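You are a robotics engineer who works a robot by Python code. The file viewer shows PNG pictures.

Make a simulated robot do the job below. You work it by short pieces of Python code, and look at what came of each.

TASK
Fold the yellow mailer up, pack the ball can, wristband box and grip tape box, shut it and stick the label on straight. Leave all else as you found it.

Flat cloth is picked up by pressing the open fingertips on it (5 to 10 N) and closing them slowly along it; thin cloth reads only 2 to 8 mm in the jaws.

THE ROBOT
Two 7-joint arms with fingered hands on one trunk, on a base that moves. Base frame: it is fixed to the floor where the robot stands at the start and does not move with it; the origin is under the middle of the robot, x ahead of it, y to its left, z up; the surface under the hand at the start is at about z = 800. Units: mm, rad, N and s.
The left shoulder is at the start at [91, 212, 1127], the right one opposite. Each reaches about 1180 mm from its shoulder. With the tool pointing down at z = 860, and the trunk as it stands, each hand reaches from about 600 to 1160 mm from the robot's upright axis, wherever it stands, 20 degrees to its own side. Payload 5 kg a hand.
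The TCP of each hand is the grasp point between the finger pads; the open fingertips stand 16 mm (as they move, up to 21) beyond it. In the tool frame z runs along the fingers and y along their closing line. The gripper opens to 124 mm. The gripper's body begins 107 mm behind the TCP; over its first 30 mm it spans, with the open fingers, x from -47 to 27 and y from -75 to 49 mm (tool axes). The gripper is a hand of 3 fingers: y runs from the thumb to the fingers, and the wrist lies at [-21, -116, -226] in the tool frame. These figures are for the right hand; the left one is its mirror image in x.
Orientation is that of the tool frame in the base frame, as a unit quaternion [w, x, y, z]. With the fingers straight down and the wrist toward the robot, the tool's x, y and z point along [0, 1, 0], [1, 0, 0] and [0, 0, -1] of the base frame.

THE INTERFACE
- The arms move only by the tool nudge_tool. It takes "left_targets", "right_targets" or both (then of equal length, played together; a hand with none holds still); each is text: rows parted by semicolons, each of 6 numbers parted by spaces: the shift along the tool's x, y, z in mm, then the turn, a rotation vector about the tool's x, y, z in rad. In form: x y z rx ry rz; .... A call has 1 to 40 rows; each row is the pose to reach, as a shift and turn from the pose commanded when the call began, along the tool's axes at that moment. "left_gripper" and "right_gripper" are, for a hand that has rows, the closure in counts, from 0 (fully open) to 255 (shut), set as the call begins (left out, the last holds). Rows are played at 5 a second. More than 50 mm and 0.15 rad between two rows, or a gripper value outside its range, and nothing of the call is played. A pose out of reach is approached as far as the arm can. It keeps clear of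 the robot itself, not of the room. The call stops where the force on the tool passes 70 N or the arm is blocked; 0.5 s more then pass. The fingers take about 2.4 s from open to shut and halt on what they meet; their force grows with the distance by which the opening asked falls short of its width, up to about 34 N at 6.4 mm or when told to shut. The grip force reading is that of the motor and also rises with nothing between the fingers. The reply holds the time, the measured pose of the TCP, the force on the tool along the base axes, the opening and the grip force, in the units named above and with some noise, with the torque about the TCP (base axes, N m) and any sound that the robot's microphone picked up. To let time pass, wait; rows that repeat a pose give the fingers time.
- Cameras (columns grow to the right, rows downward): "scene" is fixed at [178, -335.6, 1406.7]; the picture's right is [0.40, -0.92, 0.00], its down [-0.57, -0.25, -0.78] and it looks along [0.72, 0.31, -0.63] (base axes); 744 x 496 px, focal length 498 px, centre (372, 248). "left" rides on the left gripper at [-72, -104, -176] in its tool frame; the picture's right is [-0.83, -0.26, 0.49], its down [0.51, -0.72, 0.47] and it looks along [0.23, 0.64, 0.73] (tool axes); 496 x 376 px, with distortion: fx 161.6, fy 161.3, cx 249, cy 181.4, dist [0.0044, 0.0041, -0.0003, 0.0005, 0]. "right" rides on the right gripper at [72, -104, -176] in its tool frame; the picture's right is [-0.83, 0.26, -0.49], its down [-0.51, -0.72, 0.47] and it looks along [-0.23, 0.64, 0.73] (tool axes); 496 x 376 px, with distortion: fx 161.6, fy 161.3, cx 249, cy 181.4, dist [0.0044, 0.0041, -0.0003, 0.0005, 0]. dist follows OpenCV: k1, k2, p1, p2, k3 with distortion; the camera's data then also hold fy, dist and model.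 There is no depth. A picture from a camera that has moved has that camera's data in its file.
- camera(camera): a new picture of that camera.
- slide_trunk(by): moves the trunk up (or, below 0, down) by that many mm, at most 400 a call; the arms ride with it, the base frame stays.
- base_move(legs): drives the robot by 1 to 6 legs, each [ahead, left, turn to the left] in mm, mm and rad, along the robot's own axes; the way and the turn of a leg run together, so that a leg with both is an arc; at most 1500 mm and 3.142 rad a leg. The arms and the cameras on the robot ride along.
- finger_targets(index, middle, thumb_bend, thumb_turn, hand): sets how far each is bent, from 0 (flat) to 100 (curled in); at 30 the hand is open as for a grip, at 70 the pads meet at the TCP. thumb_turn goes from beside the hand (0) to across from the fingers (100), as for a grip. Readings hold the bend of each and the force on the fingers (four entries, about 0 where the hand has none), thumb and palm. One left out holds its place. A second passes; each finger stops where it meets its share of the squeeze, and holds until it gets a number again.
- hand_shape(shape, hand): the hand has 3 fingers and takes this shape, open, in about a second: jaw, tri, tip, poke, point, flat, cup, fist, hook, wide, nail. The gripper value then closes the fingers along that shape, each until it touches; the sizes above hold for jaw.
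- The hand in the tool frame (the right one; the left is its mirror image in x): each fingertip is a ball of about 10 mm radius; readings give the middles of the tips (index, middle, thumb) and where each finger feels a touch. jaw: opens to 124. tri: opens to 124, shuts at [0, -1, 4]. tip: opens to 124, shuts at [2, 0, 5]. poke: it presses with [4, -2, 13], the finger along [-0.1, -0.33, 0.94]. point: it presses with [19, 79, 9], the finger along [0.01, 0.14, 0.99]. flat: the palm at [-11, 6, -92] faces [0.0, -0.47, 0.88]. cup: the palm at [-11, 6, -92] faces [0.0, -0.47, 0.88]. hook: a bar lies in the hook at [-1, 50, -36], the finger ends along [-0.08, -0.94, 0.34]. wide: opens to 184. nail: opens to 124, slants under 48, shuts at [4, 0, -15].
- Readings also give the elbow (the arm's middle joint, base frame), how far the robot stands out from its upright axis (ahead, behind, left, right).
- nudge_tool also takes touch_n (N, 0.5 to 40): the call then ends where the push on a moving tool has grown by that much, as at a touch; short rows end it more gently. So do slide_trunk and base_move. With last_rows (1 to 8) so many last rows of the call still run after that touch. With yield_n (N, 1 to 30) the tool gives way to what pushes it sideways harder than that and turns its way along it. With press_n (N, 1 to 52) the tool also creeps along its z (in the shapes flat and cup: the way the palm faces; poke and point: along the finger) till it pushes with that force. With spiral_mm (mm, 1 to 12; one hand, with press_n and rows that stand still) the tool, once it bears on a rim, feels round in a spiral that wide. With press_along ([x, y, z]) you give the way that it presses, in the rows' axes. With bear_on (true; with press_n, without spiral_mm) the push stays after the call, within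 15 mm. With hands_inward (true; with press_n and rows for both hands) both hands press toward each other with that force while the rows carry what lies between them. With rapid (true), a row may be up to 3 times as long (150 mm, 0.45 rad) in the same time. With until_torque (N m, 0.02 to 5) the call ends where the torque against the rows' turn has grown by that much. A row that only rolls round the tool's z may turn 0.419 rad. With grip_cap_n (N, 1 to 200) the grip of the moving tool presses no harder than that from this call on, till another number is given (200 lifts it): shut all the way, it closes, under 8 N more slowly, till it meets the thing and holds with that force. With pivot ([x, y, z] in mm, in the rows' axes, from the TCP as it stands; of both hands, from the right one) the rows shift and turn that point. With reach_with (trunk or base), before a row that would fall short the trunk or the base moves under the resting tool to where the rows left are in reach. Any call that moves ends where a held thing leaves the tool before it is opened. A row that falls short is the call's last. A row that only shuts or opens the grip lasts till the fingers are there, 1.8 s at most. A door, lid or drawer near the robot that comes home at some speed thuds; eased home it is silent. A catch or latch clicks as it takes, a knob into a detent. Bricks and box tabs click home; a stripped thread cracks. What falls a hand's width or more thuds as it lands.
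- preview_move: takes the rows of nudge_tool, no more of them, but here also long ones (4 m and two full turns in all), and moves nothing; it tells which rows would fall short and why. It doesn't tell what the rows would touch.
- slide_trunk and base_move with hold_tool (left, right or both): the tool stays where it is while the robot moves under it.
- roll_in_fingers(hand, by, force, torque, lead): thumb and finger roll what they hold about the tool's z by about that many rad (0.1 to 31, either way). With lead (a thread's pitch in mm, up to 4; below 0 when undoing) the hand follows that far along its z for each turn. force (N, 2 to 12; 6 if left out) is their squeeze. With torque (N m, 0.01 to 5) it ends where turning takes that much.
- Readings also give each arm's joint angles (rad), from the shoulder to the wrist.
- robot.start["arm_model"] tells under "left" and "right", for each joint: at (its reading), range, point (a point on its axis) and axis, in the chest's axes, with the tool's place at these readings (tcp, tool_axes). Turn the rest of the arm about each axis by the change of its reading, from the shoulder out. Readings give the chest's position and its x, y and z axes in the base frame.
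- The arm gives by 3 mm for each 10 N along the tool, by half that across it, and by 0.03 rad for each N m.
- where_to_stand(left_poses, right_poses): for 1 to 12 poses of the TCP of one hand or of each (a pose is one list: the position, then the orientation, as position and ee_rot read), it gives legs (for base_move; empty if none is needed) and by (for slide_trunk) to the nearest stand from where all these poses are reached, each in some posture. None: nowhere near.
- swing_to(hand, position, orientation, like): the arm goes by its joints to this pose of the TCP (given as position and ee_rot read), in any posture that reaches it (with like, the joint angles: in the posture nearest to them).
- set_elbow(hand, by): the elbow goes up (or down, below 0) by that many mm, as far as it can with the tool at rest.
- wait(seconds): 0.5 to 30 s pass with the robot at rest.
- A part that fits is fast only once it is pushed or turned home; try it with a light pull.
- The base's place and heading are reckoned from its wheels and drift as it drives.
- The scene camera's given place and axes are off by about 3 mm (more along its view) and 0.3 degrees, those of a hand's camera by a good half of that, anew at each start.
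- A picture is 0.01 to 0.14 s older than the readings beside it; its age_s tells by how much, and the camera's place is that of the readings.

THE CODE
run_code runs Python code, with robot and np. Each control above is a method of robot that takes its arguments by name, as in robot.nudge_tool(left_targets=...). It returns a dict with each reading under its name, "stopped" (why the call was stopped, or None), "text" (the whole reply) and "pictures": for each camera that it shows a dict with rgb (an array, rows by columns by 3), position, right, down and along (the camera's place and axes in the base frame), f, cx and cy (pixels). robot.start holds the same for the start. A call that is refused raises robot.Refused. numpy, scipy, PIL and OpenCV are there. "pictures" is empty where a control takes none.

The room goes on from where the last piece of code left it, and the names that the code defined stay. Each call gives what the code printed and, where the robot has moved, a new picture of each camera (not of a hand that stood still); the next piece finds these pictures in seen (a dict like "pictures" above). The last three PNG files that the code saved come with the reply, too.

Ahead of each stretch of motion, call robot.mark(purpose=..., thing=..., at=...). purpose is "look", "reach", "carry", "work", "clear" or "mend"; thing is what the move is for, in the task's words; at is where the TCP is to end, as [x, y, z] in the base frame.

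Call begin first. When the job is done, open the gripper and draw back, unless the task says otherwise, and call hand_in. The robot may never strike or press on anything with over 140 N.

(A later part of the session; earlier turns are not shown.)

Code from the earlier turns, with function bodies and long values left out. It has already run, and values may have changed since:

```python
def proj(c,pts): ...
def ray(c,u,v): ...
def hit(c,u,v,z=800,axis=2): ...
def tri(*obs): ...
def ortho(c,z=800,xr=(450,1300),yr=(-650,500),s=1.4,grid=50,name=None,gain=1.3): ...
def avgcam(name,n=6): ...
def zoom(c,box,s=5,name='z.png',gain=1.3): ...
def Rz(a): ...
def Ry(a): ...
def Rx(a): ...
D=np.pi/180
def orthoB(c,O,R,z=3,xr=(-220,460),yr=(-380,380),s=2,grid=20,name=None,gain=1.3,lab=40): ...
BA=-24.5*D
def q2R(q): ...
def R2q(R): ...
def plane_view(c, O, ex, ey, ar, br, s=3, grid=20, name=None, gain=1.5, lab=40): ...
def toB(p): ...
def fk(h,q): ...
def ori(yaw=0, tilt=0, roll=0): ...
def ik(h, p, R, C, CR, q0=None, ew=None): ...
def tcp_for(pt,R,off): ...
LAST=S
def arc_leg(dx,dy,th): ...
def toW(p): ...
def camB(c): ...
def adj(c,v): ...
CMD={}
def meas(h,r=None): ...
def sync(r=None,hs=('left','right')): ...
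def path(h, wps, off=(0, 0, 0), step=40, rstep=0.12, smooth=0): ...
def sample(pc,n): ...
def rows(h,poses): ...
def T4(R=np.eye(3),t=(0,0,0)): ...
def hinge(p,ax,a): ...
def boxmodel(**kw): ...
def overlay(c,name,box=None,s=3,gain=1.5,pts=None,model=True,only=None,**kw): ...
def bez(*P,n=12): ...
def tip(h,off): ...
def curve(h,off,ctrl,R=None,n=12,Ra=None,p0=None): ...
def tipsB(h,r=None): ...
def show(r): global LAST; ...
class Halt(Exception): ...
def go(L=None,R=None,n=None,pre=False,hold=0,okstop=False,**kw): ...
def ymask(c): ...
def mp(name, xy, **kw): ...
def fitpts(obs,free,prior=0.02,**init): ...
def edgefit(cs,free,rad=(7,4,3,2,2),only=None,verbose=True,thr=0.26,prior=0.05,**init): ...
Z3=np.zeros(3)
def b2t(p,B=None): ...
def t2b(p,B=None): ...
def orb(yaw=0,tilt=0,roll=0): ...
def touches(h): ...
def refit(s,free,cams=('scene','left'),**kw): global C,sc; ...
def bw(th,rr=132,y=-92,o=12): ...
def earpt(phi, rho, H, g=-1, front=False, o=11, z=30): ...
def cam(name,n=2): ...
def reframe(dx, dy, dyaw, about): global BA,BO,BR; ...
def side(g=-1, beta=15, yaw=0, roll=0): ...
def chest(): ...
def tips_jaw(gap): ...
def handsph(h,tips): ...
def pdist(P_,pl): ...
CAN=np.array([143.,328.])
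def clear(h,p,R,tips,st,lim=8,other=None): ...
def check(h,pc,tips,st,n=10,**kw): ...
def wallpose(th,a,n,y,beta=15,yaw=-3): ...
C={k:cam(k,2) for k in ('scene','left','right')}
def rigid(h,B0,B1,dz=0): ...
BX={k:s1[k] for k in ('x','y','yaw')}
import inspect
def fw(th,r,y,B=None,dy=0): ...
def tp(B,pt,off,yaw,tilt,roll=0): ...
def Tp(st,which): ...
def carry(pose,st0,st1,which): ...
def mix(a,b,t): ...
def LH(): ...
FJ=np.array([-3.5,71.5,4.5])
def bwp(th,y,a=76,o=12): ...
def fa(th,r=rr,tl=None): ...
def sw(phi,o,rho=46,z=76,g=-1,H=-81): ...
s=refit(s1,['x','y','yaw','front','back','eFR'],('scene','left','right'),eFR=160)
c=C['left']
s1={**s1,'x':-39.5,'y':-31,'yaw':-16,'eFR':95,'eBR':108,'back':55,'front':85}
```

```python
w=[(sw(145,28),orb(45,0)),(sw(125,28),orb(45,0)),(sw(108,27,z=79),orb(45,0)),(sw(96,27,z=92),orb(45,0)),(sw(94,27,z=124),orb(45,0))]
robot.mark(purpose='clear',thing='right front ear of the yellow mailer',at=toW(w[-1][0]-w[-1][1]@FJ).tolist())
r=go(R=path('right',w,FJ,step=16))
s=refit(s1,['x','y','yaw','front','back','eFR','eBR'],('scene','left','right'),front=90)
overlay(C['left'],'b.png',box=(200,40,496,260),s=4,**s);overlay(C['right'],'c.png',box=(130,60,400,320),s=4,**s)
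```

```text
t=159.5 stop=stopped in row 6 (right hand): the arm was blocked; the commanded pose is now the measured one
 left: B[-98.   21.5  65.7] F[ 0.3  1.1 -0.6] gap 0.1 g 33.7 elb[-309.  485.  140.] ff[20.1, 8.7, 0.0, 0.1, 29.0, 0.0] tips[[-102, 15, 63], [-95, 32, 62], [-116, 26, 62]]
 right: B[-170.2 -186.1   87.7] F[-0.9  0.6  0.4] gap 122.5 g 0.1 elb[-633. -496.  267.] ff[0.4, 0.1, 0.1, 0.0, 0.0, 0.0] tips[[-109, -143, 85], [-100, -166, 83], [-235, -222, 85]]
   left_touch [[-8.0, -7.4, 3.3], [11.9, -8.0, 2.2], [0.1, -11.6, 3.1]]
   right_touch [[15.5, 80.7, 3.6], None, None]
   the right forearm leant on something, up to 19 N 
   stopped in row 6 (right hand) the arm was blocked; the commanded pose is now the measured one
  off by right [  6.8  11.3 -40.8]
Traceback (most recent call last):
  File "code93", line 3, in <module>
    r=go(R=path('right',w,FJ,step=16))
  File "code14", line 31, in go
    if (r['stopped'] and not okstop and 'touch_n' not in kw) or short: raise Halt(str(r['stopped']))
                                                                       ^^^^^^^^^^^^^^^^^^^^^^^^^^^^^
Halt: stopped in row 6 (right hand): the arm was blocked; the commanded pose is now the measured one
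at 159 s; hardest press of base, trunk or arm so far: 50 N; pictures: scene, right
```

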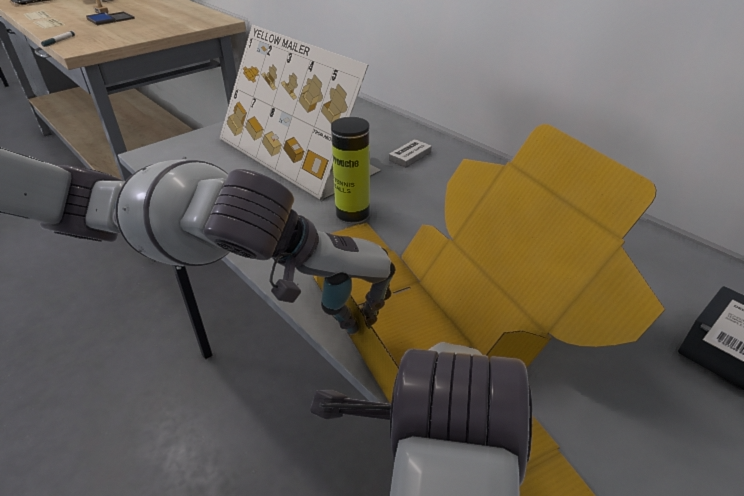

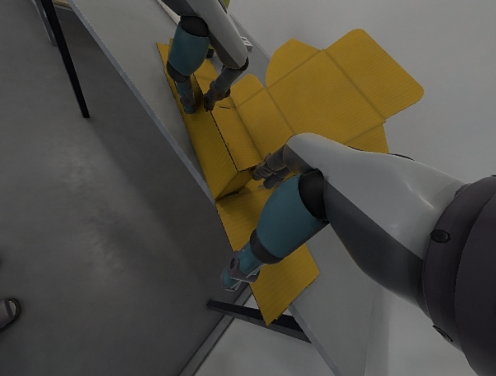

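```python
sc=cam('scene',1)
print('bench foot',hit(sc,155,258,-800).round(),'bench top corner',hit(sc,67,66,100).round(),hit(sc,67,66,50).round(),'table left corner',hit(sc,119,155,0).round(),'table leg',hit(sc,208,356,-800).round())
print(LAST['robot x, y, heading'],toB([*LAST['robot x, y, heading'][:2],0]).round(),BA,LAST['stands out'])
```

```text
bench foot [  -4. 1543. -800.] bench top corner [ -90. 1392.  100.] [ -56. 1565.   50.] table left corner [-140.  923.    0.] table leg [ -94.  883. -800.]
[139.8, 235.0, -0.429] [-697.  144. -800.] -0.41887902047863906 [655.0, 260.0, 427.0, 739.0]
at 159 s; hardest press of base, trunk or arm so far: 50 N; pictures: none, as the robot has not moved
```

```python
before={h:meas(h) for h in ('left','right')}
robot.mark(purpose='mend',thing='stand clear of the room wall',at=toW(before['right'][0]).tolist())
r=robot.base_move(legs=[[-30,90,0]],hold_tool='both');show(r);sync(r)
print(r['robot x, y, heading'],r['stands out'],{h:(meas(h)[0]-before[h][0]).round(1) for h in before})
C={k:cam(k,2) for k in ('scene','left','right')}
fr=['x','y','yaw','front','back','eFR','eBR','lid']
for ks in (['scene'],['left'],['right'],['left','right']):
    print(ks,end=' ');s=edgefit([C[k] for k in ks],fr,prior=0.1,**{**s1,'front':90})
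overlay(C['left'],'b.png',s=2,**s);overlay(C['right'],'c.png',box=(130,0,450,340),s=3,**s)
```

```text
t=161.9 stop=None
 left: B[-99.4  20.8  66.2] F[-0.8  1.6  2.1] gap 0.0 g 34.1 elb[-314.  483.  145.] ff[19.8, 10.7, 0.0, 0.1, 30.6, 0.1] tips[[-103, 14, 63], [-96, 37, 63], [-118, 26, 63]]
 right: B[-170.4 -186.6   88.8] F[ 0.2  0.2 -0.4] gap 122.9 g 0.1 elb[-671. -427.  309.] ff[0.3, 0.1, 0.0, 0.0, 0.1, 0.0] tips[[-112, -146, 85], [-100, -167, 84], [-235, -222, 86]]
   left_touch [[-8.1, -7.6, 2.8], [16.9, -8.0, 3.0], [-0.5, -11.7, 2.8]]
   the right forearm leant on something, up to 12 N 
[150.9, 331.5, -0.435] [684.0, 260.0, 336.0, 753.0] {'left': array([-1.4, -0.7,  0.5]), 'right': array([-0.2, -0.4,  1.1])}
['scene'] {'x': -35.8, 'y': -33.5, 'yaw': -16.3, 'front': 88.4, 'back': 53.9, 'eFR': 95.0, 'eBR': 108.0, 'lid': 0.2} n [116] med 0.73
['left'] {'x': -38.2, 'y': -27.8, 'yaw': -16.8, 'front': 100.0, 'back': 51.4, 'eFR': 97.7, 'eBR': 102.7, 'lid': 3.3} n [133] med 0.47
['right'] {'x': -36.9, 'y': -36.8, 'yaw': -16.7, 'front': 82.0, 'back': 56.4, 'eFR': 102.3, 'eBR': 120.3, 'lid': -1.7} n [151] med 0.43
['left', 'right'] {'x': -35.7, 'y': -28.2, 'yaw': -17.1, 'front': 91.7, 'back': 49.7, 'eFR': 100.1, 'eBR': 102.3, 'lid': 8.0} n [101, 107] med 0.56
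at 162 s; hardest press of base, trunk or arm so far: 50 N; pictures: scene, b.png, c.png
```

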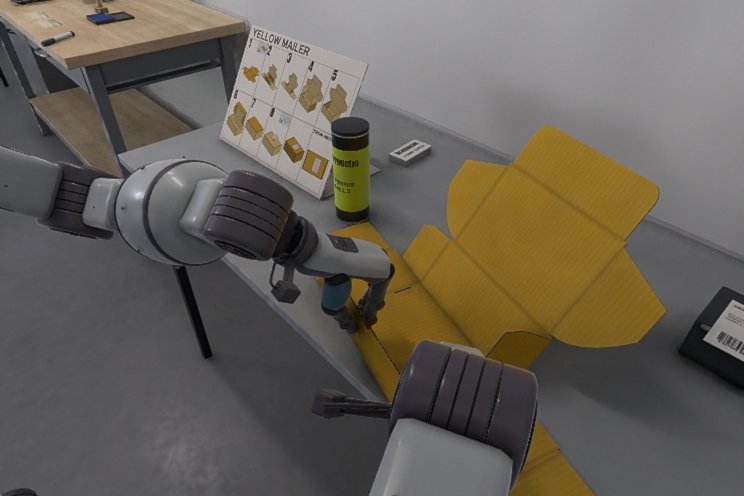

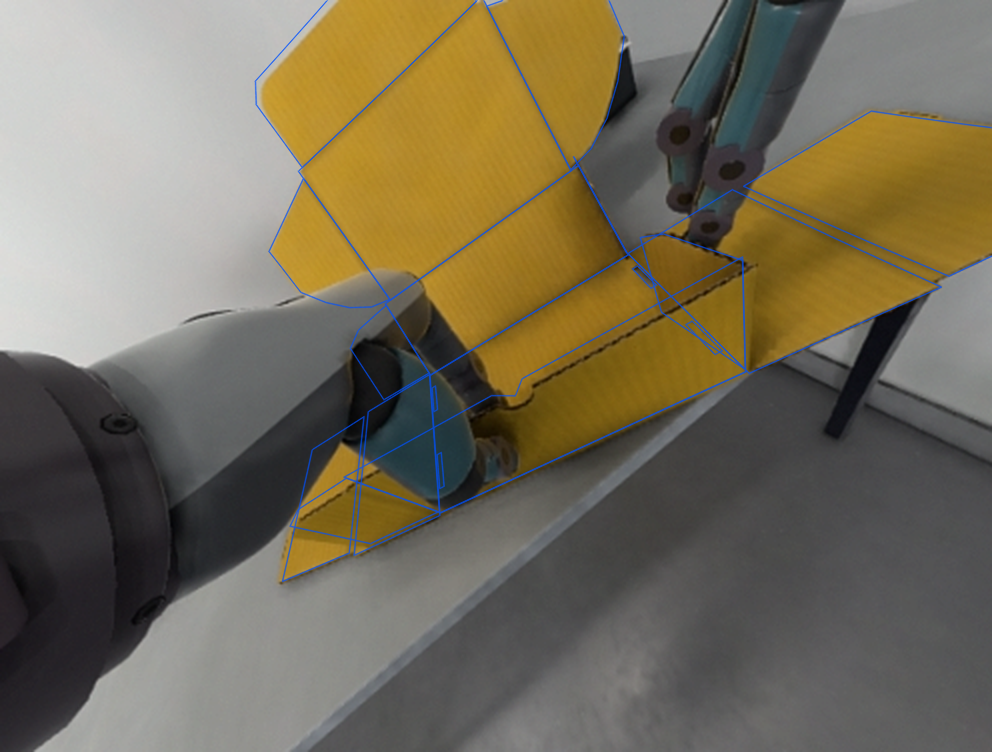

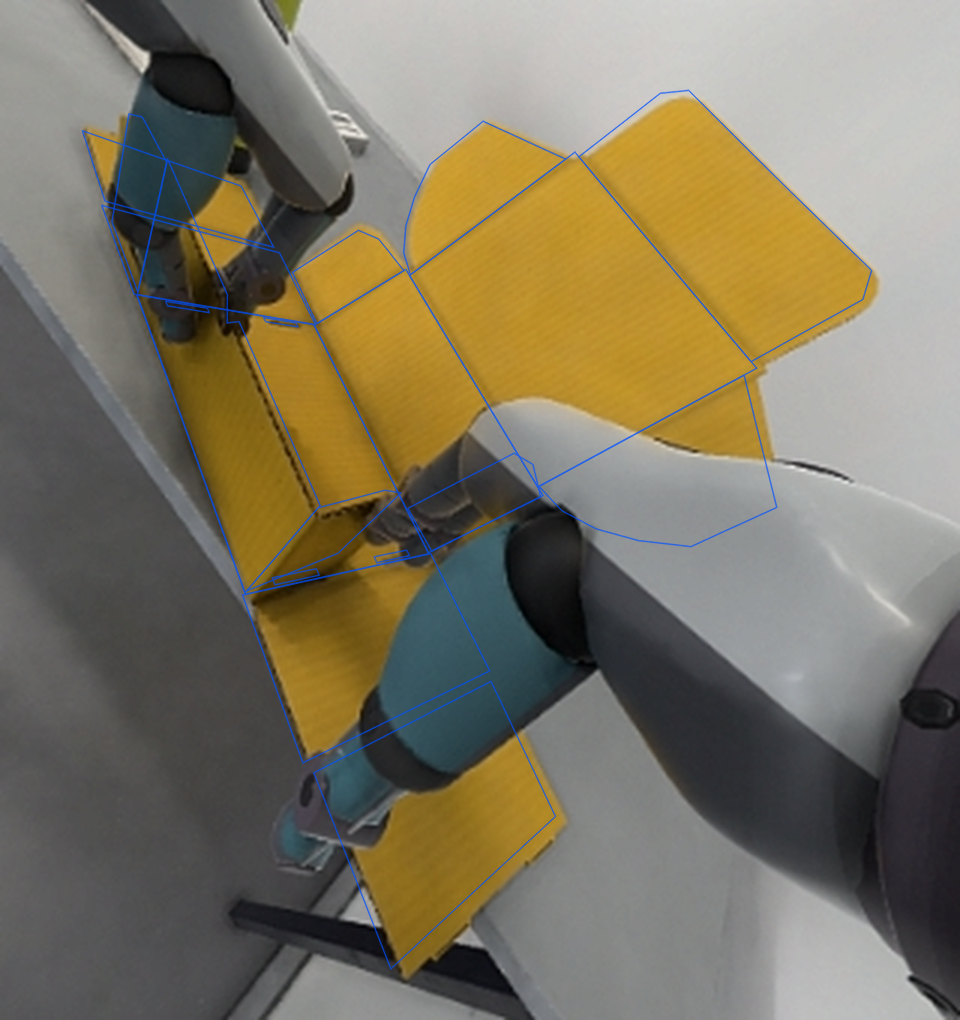

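```python
s1={**s1,'x':-36.5,'y':-33,'yaw':-16.5,'front':88,'back':54,'eFR':90,'eBR':106,'lid':1};BX.update(x=s1['x'],y=s1['y'],yaw=s1['yaw'])
def FC(gap,h='left'):
    t=tips_jaw(gap);c=(t[0]+t[1])/2
    return c*np.array([-1 if h=='left' else 1,1,1])
def THB(gap): return tips_jaw(gap)[2]
# right
pR,RR=CMD['right'];Rf=orb(35,0)
wR=[(pR+[0,-3,45],RR)]+curve('right',Z3,[pR+[15,15,60],b2t((-5,-45,150)),b2t((-5,-45,110)),b2t((-5,-45,32))],Rf,n=12,p0=pR+[0,-3,45])
pr=path('right',wR,step=26)
# left
pL,RL=CMD['left'];Rk=side(1,22,18,-12)
print('side axes',(Rz(-BX['yaw']*D)@Rk).round(2))
pk=b2t((140,228,47))-Rk@FC(45)
wL=[(pL+[0,0,62],RL)]+curve('left',Z3,[pL+[5,20,95],b2t((-10,215,165)),pk+[-25,25,25],pk],Rk,n=14,p0=pL+[0,0,62])
pl=path('left',wL,step=45,rstep=0.14)
print(pr[1][-1],pl[1][-1])
nR=15;nL=int(np.ceil(pl[1][-1]));sR=sample(pr,nR);sL=[CMD['left']]*3+sample(pl,nL)
N=max(len(sR),len(sL));sR+=[sR[-1]]*(N-len(sR));sL+=[sL[-1]]*(N-len(sL))
for i in range(N):
    gR=max(0,124-52*0.2*(i+1));gL=min(45,52*0.2*(i+1));st={**s1,'front':max(75,88-i*4)}
    tl=tips_jaw(gL)
    print(i,t2b(sR[i][0]).round(),clear('right',*sR[i],tips_jaw(gR),st,lim=10,other=(*sL[i],tl)),t2b(sL[i][0]).round(),clear('left',*sL[i],tl,st,lim=10))
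print(robot.preview_move(left_targets=rows('left',sL),right_targets=rows('right',sR))['text'][:400])
```

```text
side axes [[ 0.07  0.93  0.36]
 [ 0.42  0.3  -0.86]
 [-0.91  0.21 -0.37]]
10.902869317021876 9.859520485421406
0 [ -84. -186.  108.] ['eFR:idxT -3'] [-76.  34.  66.] ['front:thT -4']
1 [ -84. -188.  127.] [] [-76.  34.  66.] ['front:thT -3']
2 [ -79. -178.  138.] [] [-76.  34.  66.] ['front:thT -2']
3 [ -70. -162.  141.] [] [-76.  34. 111.] ['front:thT -8']
4 [ -61. -145.  142.] [] [-71.  52. 140.] []
5 [ -52. -129.  141.] [] [-57.  85. 146.] []
6 [ -43. -112.  139.] [] [-40. 117. 145.] []
7 [-34. -96. 135.] [] [-20. 148. 139.] []
8 [-25. -81. 129.] [] [  2. 175. 129.] []
9 [-17. -67. 119.] [] [ 26. 199. 113.] []
10 [-11. -56. 105.] [] [ 52. 217.  94.] []
11 [ -8. -49.  88.] [] [ 79. 227.  71.] []
12 [ -6. -46.  70.] [] [106. 225.  47.] ['can:palm 8']
13 [ -5. -45.  51.] [] [106. 225.  47.] ['can:palm 8']
14 [ -5. -45.  32.] [] [106. 225.  47.] ['can:palm 8']
every row is in reach
left fingertips at the last pose, as now bent (base frame): [[893.0, -98.0, 851.0], [902.0, -92.0, 829.0], [880.0, -89.0, 841.0]]
right fingertips at the last pose, as now bent (base frame): [[708.0, -225.0, 827.0], [707.0, -249.0, 826.0], [565.0, -220.0, 830.0]]
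at 162 s; hardest press of base, trunk or arm so far: 50 N; pictures: scene
```

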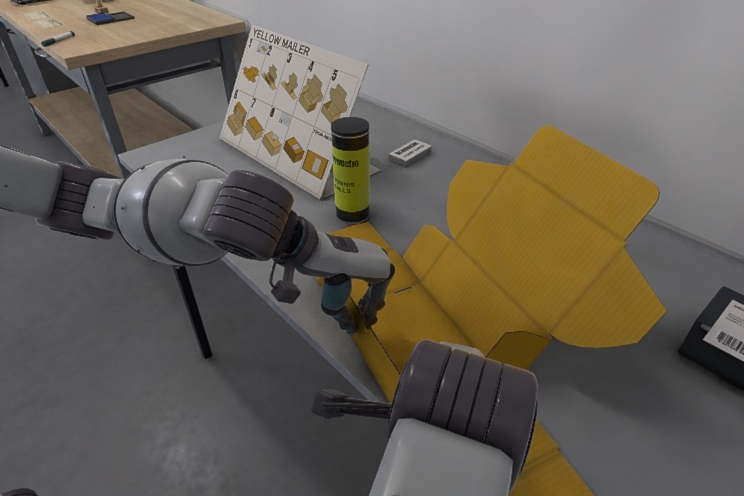

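```python
Rk=side(1,20,32,8)
pk=b2t((143,218,46))-Rk@FC(45)
wL=[(pL+[0,0,62],RL)]+curve('left',Z3,[pL+[5,20,95],b2t((-30,225,165)),b2t((75,232,70)),pk],Rk,n=14,p0=pL+[0,0,62])
pl=path('left',wL,step=40,rstep=0.14)
nL=int(np.ceil(pl[1][-1]));sL=[CMD['left']]*4+sample(pl,nL);sR=sample(pr,15)
N=max(len(sR),len(sL));sR+=[sR[-1]]*(N-len(sR));sL+=[sL[-1]]*(N-len(sL))
for i in range(4,N):
    st={**s1,'front':75};tl=tips_jaw(45)
    print(i,t2b(sL[i][0]).round(),[o for o in clear('left',*sL[i],tl,st,lim=40) if o.startswith('can') or int(o.split()[-1])<10])
pk_=[((143,190,46),32,54,0),((112,186,52),28,78,0),((84,182,58),22,85,12),((64,168,62),15,78,42),((55,146,63),10,65,75),((55,121,63),8,55,108)]
wk=[]
for pt,dl,th,ph in pk_:
    R_=side(1,20,dl,8);wk.append((b2t(pt),R_))
    print(pt,[o for o in clear('left',b2t(pt)-R_@FC(45),R_,tips_jaw(45),{**s1,'front':75,'back':th,'eBL':ph},lim=40,other=(*sR[-1],tips_jaw(0))) if o.startswith('can') or int(o.split()[-1])<12])
print(robot.preview_move(left_targets=rows('left',sL),right_targets=rows('right',sR))['text'][:100])
```

```text
4 [-76.  34. 104.] ['front:thT -10']
5 [-75.  42. 135.] []
6 [-67.  69. 144.] []
7 [-56.  98. 147.] []
8 [-42. 125. 145.] []
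9 [-26. 151. 139.] []
10 [ -7. 173. 130.] []
11 [ 14. 192. 118.] []
12 [ 37. 206. 104.] []
13 [ 61. 214.  88.] ['can:palm 37']
14 [ 87. 216.  71.] ['can:palm 26']
15 [112. 208.  57.] ['eBL:idxT 7', 'can:palm 31']
(143, 190, 46) ['eBL:idx 1']
(112, 186, 52) ['eBL:idx 3']
(84, 182, 58) ['eBL:midT -3']
(64, 168, 62) ['eBL:idxT -7']
(55, 146, 63) ['eBL:idxT -9']
(55, 121, 63) ['eBL:idxT -1']
every row is in reach
left fingertips at the last pose, as now bent (base frame): [[890.0, -117.0, 8
at 162 s; hardest press of base, trunk or arm so far: 50 N; pictures: scene
```

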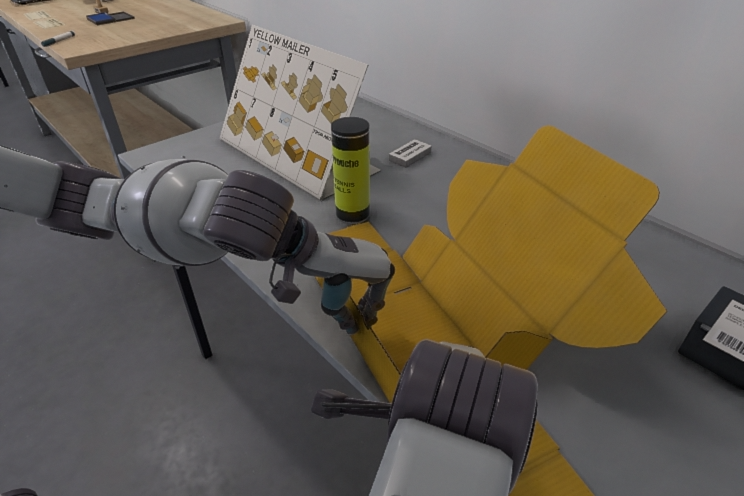

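```python
ex=Rz(BX['yaw']*D)@[1,0,0]
pk=b2t((143,221,46))-Rk@FC(45)
p1=pL-ex*14+[0,0,62]
sv=CMD['left'];CMD['left']=(pL-ex*8,RL)
wL=[(p1,RL)]+curve('left',Z3,[pL+[-5,20,95],b2t((-30,228,165)),b2t((75,236,70)),pk],Rk,n=14,p0=p1)
pl=path('left',wL,step=40,rstep=0.14);CMD['left']=sv
sL=[(pL-ex*2*i,RL) for i in (1,2,3,4)]+sample(pl,12);sR=sample(pr,16)
def play(sL=None,sR=None,okstop=False,**kw):
    sm={h:v for h,v in (('left',sL),('right',sR)) if v is not None}
    a={h+'_targets':rows(h,sm[h]) for h in sm}
    pv=robot.preview_move(**a)
    if 'every row is in reach' not in pv['text']: print(pv['text']);raise Halt('not in reach')
    r=robot.nudge_tool(**a,**kw);show(r)
    for h in sm:
        e=meas(h,r)[0]-sm[h][-1][0]
        if np.linalg.norm(e)>3: print('  off by',h,e.round(1))
        if r['stopped'] or 'press_n' in kw or 'yield_n' in kw: sync(r,[h])
        else: CMD[h]=sm[h][-1]
    if r['stopped'] and not okstop and 'touch_n' not in kw: raise Halt(str(r['stopped']))
    return r
robot.mark(purpose='reach',thing='left back ear and floor of the yellow mailer',at=toW(pk).tolist())
r=play(sL,sR,left_gripper=163,right_gripper=250)
s=refit(s1,['x','y','yaw','front','back','eFR','eBR','lid','tuck'],('scene','left','right'),front=76)
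overlay(C['left'],'b.png',s=2,**s);overlay(C['right'],'c.png',s=2,**s)
```

```text
t=166.4 stop=None
 left: B[131.7 135.3  55.8] F[-0.4  0.2  0.2] gap 45.7 g 0.0 elb[-418.  523.   70.] ff[0.0, 0.0, 0.0, 0.0, 0.0, 0.0] tips[[164, 136, 57], [160, 144, 35], [100, 123, 59]]
 right: B[-53.9 -75.3  31. ] F[ 0.5  0.4 -0.5] gap 3.4 g 0.1 elb[-540. -337.  183.] ff[0.0, 0.1, 0.1, 0.1, 0.1, 0.1] tips[[-49, -66, 26], [-40, -87, 27], [-64, -79, 29]]
{'x': -39.0, 'y': -31.2, 'yaw': -16.6, 'front': 76.8, 'back': 50.1, 'eFR': 80.5, 'eBR': 107.2, 'lid': 4.9, 'tuck': 0.7} n [106, 68, 126] med 0.48
at 166 s; hardest press of base, trunk or arm so far: 50 N; pictures: scene, right, left, b.png, c.png
```

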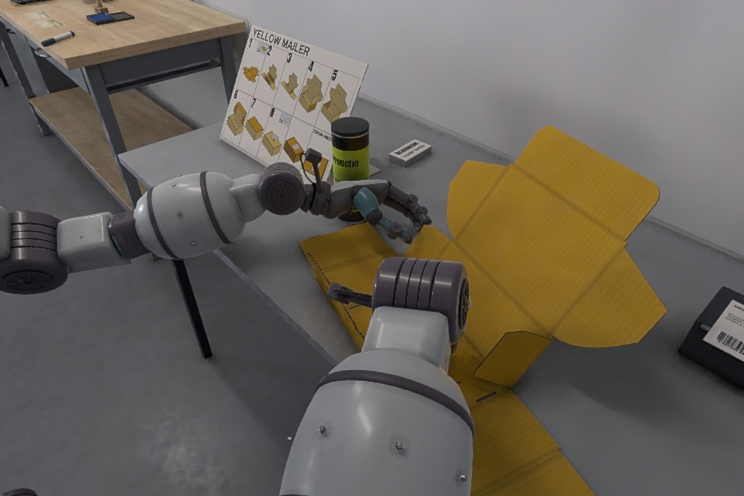

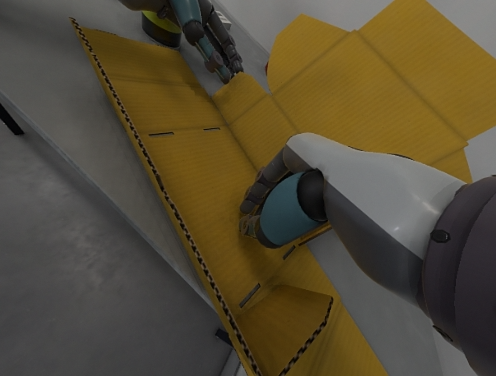

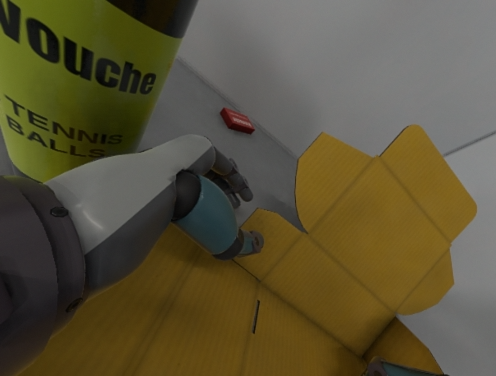

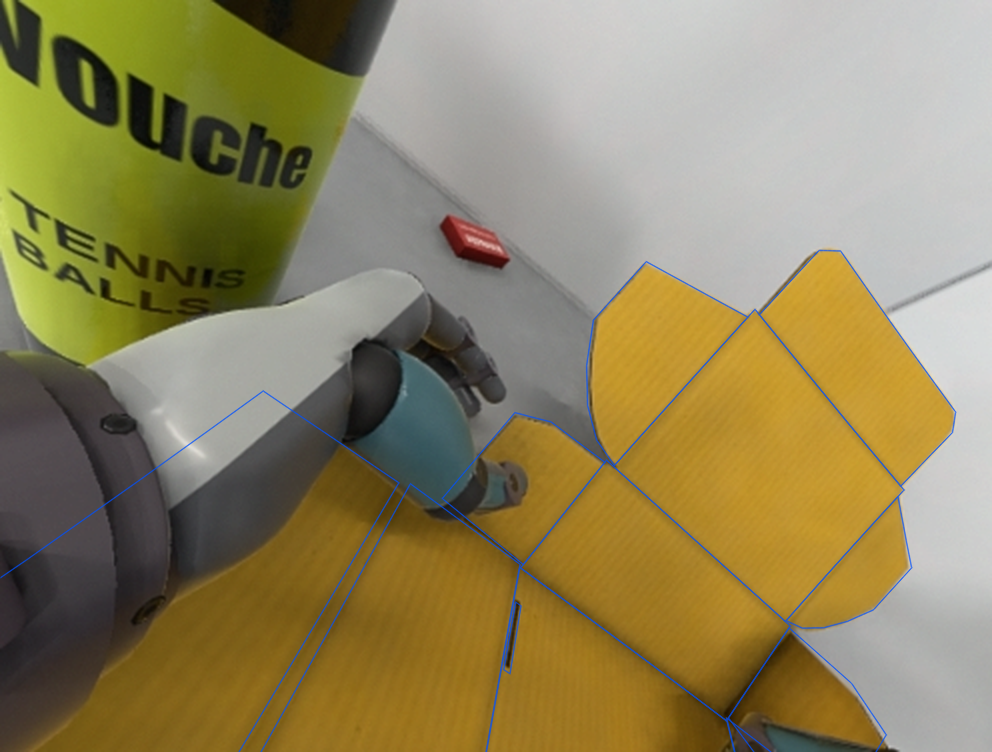

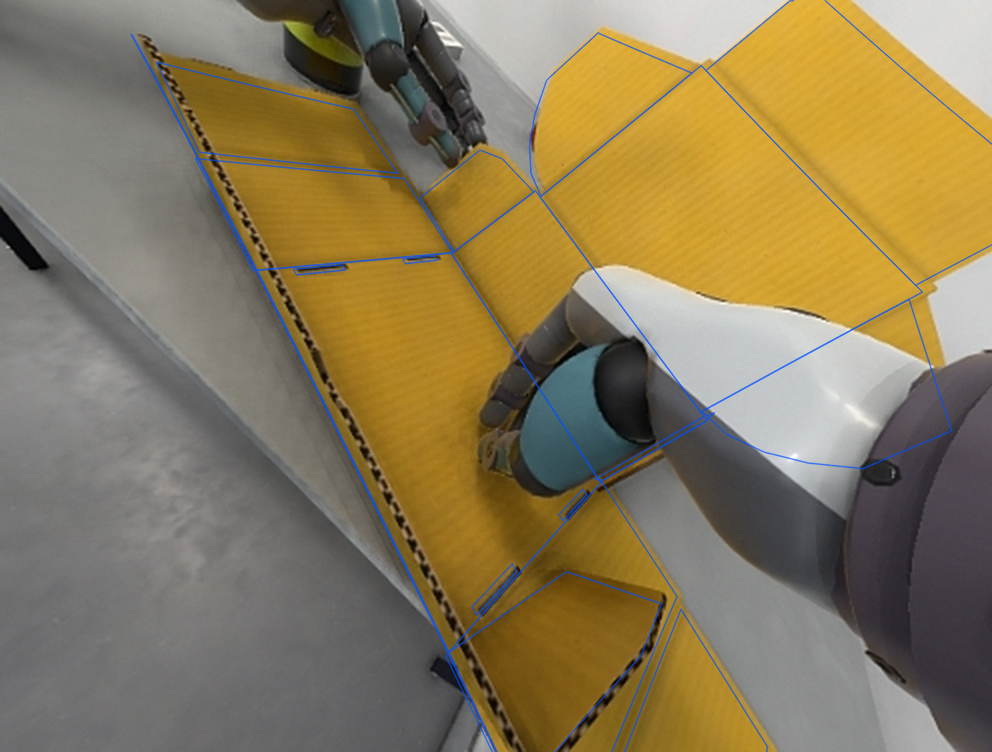

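```python
s1=s;BX.update(x=s['x'],y=s['y'],yaw=s['yaw'])
p,R=CMD['right'];pe=p.copy();pe[2]=17
robot.mark(purpose='work',thing='floor of the yellow mailer',at=toW(pe).tolist())
r=go(R=path('right',[(pe,R)]),n=2,hold=2,press_n=18,bear_on=True)
pk_=[((146,204,45),32),((143,188,45),32),((112,185,52),28),((84,181,58),22),((64,168,62),15),((55,146,63),10),((55,121,63),8)]
wk=[(b2t(pt),side(1,20,dl,8)) for pt,dl in pk_]
robot.mark(purpose='work',thing='left back ear of the yellow mailer',at=toW(wk[-1][0]-wk[-1][1]@FC(45)).tolist())
r=go(L=path('left',wk,FC(45),step=17))
s=refit(s1,['x','y','yaw','front','back','eBL','eBR','lid'],('scene','left','right'),eBL=108)
overlay(C['left'],'b.png',s=2,**s);overlay(C['right'],'c.png',s=2,**s)
```

```text
t=167.7 stop=None
 left: B[129.9 135.7  55.8] F[-0.   0.3 -0.6] gap 45.7 g 0.1 elb[-418.  523.   70.] ff[0.1, 0.0, 0.0, 0.0, 0.0, 0.0] tips[[162, 136, 57], [158, 144, 35], [98, 123, 59]]
 right: B[-54.7 -75.3  18.5] F[-3.  -1.1 21.4] gap 2.9 g 0.0 elb[-546. -334.  178.] ff[1.5, 0.0, 0.0, 0.0, 19.6, 0.1] tips[[-47, -63, 14], [-39, -87, 15], [-64, -79, 15]]
   left_mean force [-0.05, -0.12, -0.14]
   right_mean force [-1.5, -0.59, 23.4]
   right_still pressing with 18
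   right_touch [[13.4, 11.8, 16.2], None, [4.3, -16.1, 16.5]]
t=170.8 stop=None
 left: B[18.5 79.6 74. ] F[ 0.1 -0.2  0.9] gap 45.2 g 0.0 elb[-395.  592.  106.] ff[0.8, 0.1, 0.1, 0.1, 0.0, 0.1] tips[[51, 67, 77], [48, 76, 53], [-16, 81, 77]]
 right: B[-56.5 -75.4  18.3] F[-6.  -1.5 14.4] gap 5.0 g 0.1 elb[-546. -336.  180.] ff[0.1, 0.1, 0.0, 0.0, 19.6, 0.1] tips[[-53, -64, 16], [-46, -89, 16], [-63, -77, 18]]
   left_touch [[-14.5, 33.1, 16.1], None, None]
   right_still pressing with 18
   right_touch [None, None, [4.3, -6.9, 10.7]]
{'x': -37.1, 'y': -32.6, 'yaw': -16.6, 'front': 75.5, 'back': 63.8, 'eBL': 108.2, 'eBR': 111.2, 'lid': 0.9} n [119, 65, 123] med 0.49
at 171 s; hardest press of base, trunk or arm so far: 50 N; pictures: scene, right, left, b.png, c.png
```

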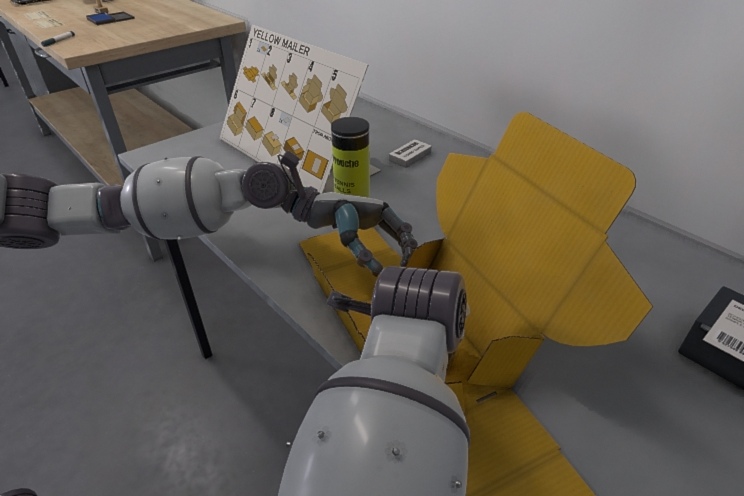

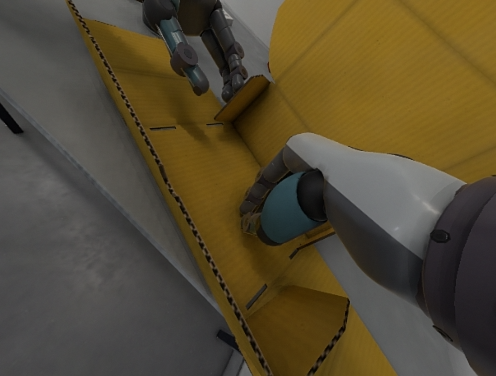

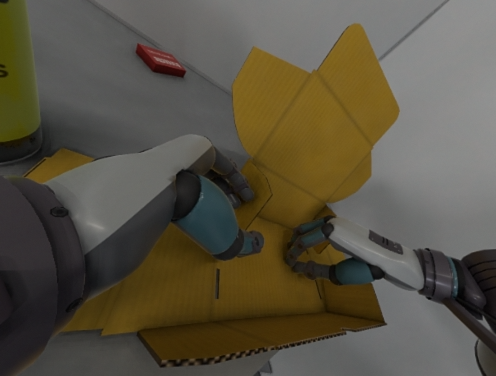

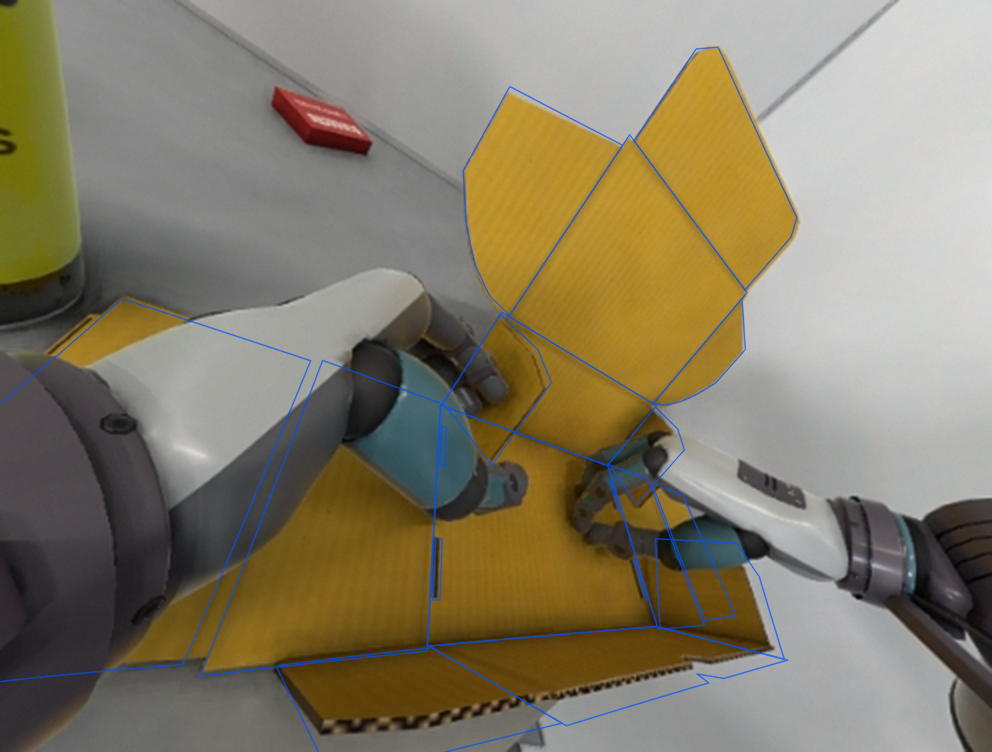

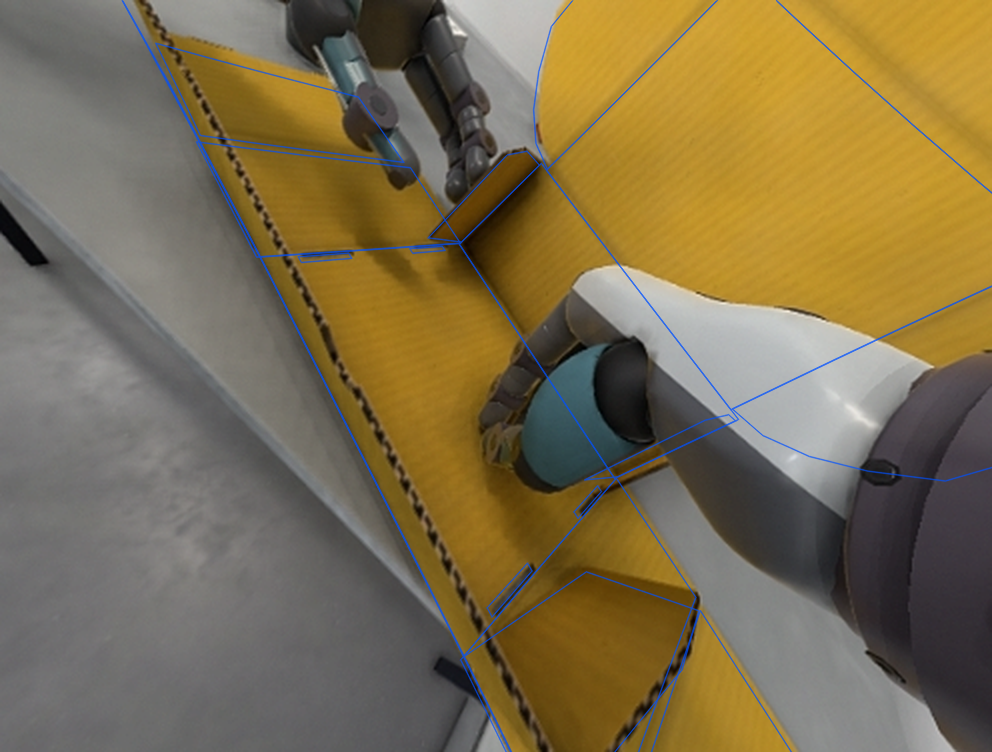

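```python
s1=s;BX.update(x=s['x'],y=s['y'],yaw=s['yaw'])
Ra=side(1,18,6,14);Rb=side(1,16,9,14)
pa=b2t((64,140,64))
pb=b2t((53,131,65))-Rb@THB(76)
for p_,R_,g in ((pa,Ra,10),(pb,Rb,76),(pb+Rz(BX['yaw']*D)@[3,-42,-3],Rb,76)):
    print(t2b(p_).round(),[o for o in clear('left',p_,R_,tips_jaw(g),{**s1,'back':57,'eBL':98},lim=50,other=(*meas('right'),tips_jaw(0))) if o.startswith('can') or int(o.split()[-1])<12])
robot.mark(purpose='reach',thing='left back ear and back wall of the yellow mailer',at=toW(pb).tolist())
r=go(L=path('left',[(pa,Ra)]),n=4,left_gripper=235)
print([t2b(t).round() for t in tipsB('left')])
r=go(L=path('left',[(pb,Rb)]),n=7,left_gripper=99)
print([t2b(t).round() for t in tipsB('left')])
s=refit(s1,['x','y','yaw','front','back','eBL','eBR','lid'],('scene','left','right'),eBL=98,back=58)
overlay(C['left'],'b.png',box=(130,60,400,320),s=4,**s);overlay(C['right'],'c.png',box=(130,0,400,200),s=4,**s)
```

```text
[ 64. 140.  64.] ['eBL:idxT 0', 'can:wrist 40']
[ 98. 146.  55.] ['eBL:thT 1', 'can:wrist 20']
[101. 104.  52.] ['eBL:th -13', 'can:wrist 40']
t=172.4 stop=None
 left: B[64.6 81.3 61.4] F[-0.6  1.3  0.5] gap 11.6 g 2.6 elb[-361.  565.  122.] ff[0.1, 0.0, 0.0, 0.1, 0.1, 0.0] tips[[75, 74, 67], [68, 85, 47], [63, 83, 64]]
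 right: B[-50.7 -75.3  19.7] F[ 5.4 -0.1 18.1] gap 3.0 g 0.0 elb[-541. -332.  178.] ff[3.5, 0.0, 0.0, 0.0, 14.7, 0.0] tips[[-42, -64, 14], [-35, -86, 16], [-61, -78, 16]]
   right_still pressing with 18
   right_touch [[14.3, 13.5, 15.9], None, [5.4, -14.8, 15.5]]
  off by left [ 0.3 -2.  -2.6]
[array([ 77., 134.,  67.]), array([ 67., 143.,  47.]), array([ 63., 139.,  64.])]
t=174.3 stop=None
 left: B[98.4 78.5 53.8] F[ 0.6  0.4 -0.6] gap 77.7 g 0.1 elb[-350.  541.  120.] ff[0.0, 0.0, 0.0, 0.1, 0.4, 0.0] tips[[145, 66, 48], [140, 73, 27], [48, 82, 67]]
 right: B[-52.1 -73.4  20. ] F[ 4.7  2.5 19.8] gap 3.6 g 0.2 elb[-542. -334.  178.] ff[0.0, 0.0, 0.1, 0.0, 19.4, 0.1] tips[[-44, -62, 15], [-37, -85, 16], [-64, -78, 17]]
   left_touch [None, None, [-5.8, -57.6, 14.5]]
   right_still pressing with 18
   right_touch [None, None, [3.7, -16.6, 17.6]]
[array([146., 146.,  48.]), array([140., 152.,  27.]), array([ 49., 134.,  67.])]
{'x': -37.2, 'y': -27.8, 'yaw': -16.7, 'front': 76.3, 'back': 46.9, 'eBL': 100.0, 'eBR': 107.9, 'lid': 18.7} n [77, 36, 128] med 0.5
at 174 s; hardest press of base, trunk or arm so far: 50 N; pictures: scene, left, b.png, c.png
```

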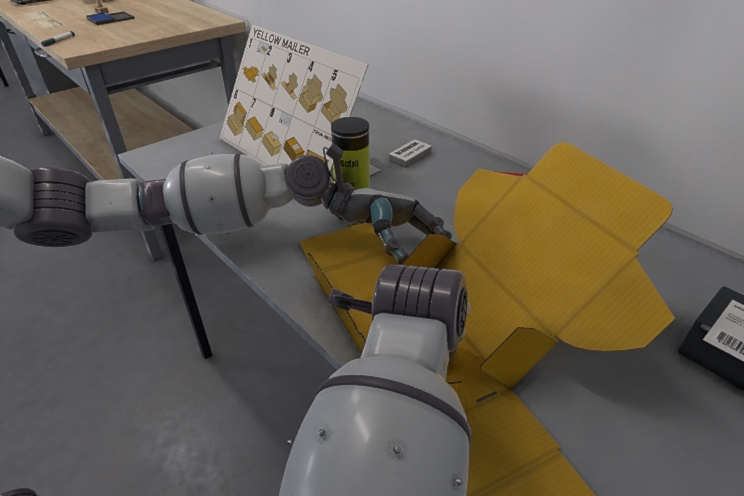

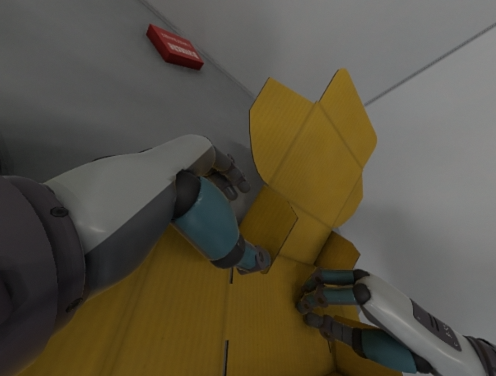

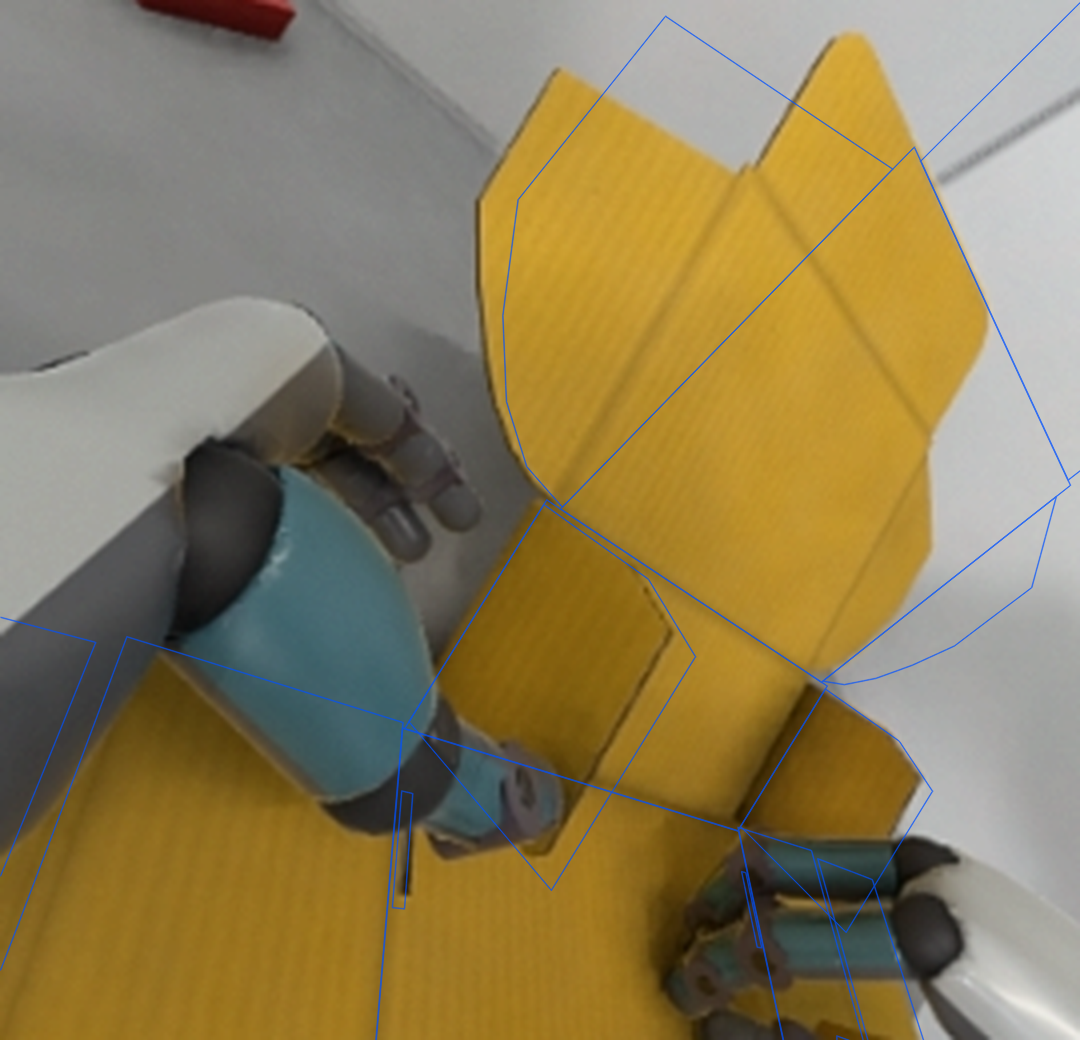

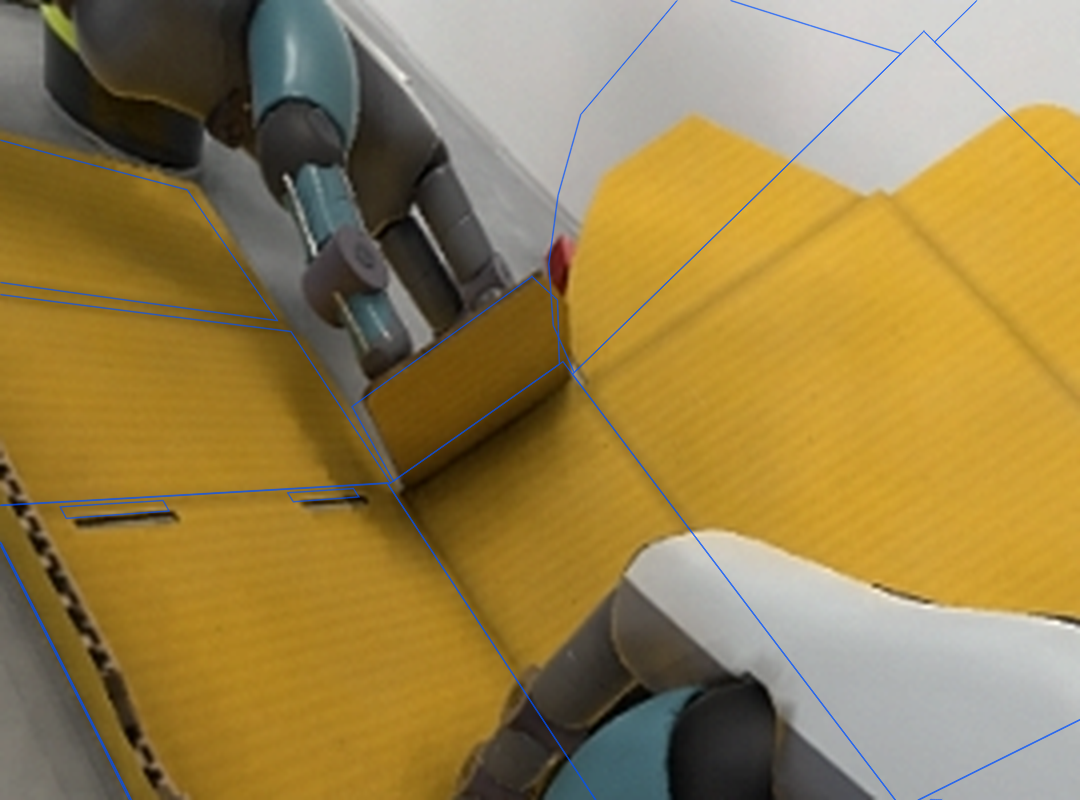

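```python
cs=[C['scene'],C['left'],C['right']]
s=edgefit(cs,['x','y','yaw','front','back','lid','tuck','eBL','eBR','dL','dR'],rad=(9,7,4,3,2,2),prior=0.05,**{**s1,'back':46,'lid':0,'eBL':100})
s1=s;BX.update(x=s['x'],y=s['y'],yaw=s['yaw'])
overlay(C['scene'],'a.png',box=(250,90,700,400),s=3,pts=[(*CAN,0),(*CAN,195)],**s)
print([t2b(t).round() for t in tipsB('left')])
def wn(p,th):
    q=t2b(p);t=th*D;return np.round([(q[0]-81)*np.cos(t)+(q[2]-1.5)*np.sin(t),(q[0]-81)*np.sin(t)-(q[2]-1.5)*np.cos(t),q[1]])
wi=[]
for th_pt,be,dl,ro,g,ph in (((58,129,65),20,12,17,86,100),((64,116,64),20,10,17,90,115),((68,100,63),18,7,16,90,130),((71,90,62),16,5,15,90,140)):
    R_=side(1,be,dl,ro);p_=b2t(th_pt)-R_@THB(g);wi.append((p_,R_))
    tt=tips_jaw(g)*[-1,1,1]@R_.T+p_
    print([wn(t,s['back']) for t in tt],[o for o in clear('left',p_,R_,tips_jaw(g),{**s1,'eBL':ph},lim=50,other=(*meas('right'),tips_jaw(0))) if o.startswith('can') or int(o.split()[-1])<12])
```

```text
{'x': -38.1, 'y': -31.1, 'yaw': -16.6, 'front': 76.3, 'back': 40.9, 'lid': 3.3, 'tuck': 1.5, 'eBL': 95.2, 'eBR': 110.1, 'dL': 0.6, 'dR': -7.3} n [98, 90, 134] med 0.51
[array([147., 145.,  48.]), array([141., 151.,  27.]), array([ 50., 133.,  67.])]
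[array([ 86.,  22., 146.]), array([ 65.,  33., 153.]), array([ 24., -63., 129.])] ['eBL:thT 2', 'table:midT 8', 'can:wrist 18']
[array([ 92.,  30., 130.]), array([ 72.,  42., 137.]), array([ 28., -58., 116.])] ['eBL:thT 4', 'dL:idxK 8', 'table:midT 6', 'can:wrist 11']
[array([ 97.,  33., 109.]), array([ 76.,  45., 115.]), array([ 30., -55., 100.])] ['eBL:thT 4', 'dL:idx 3', 'table:midT 7', 'can:wrist 9']
[array([100.,  35.,  95.]), array([ 80.,  47., 101.]), array([ 32., -52.,  90.])] ['eBL:thT 5', 'dL:idxM -1', 'table:mid 7', 'can:wrist 9']
at 174 s; hardest press of base, trunk or arm so far: 50 N; pictures: a.png
```

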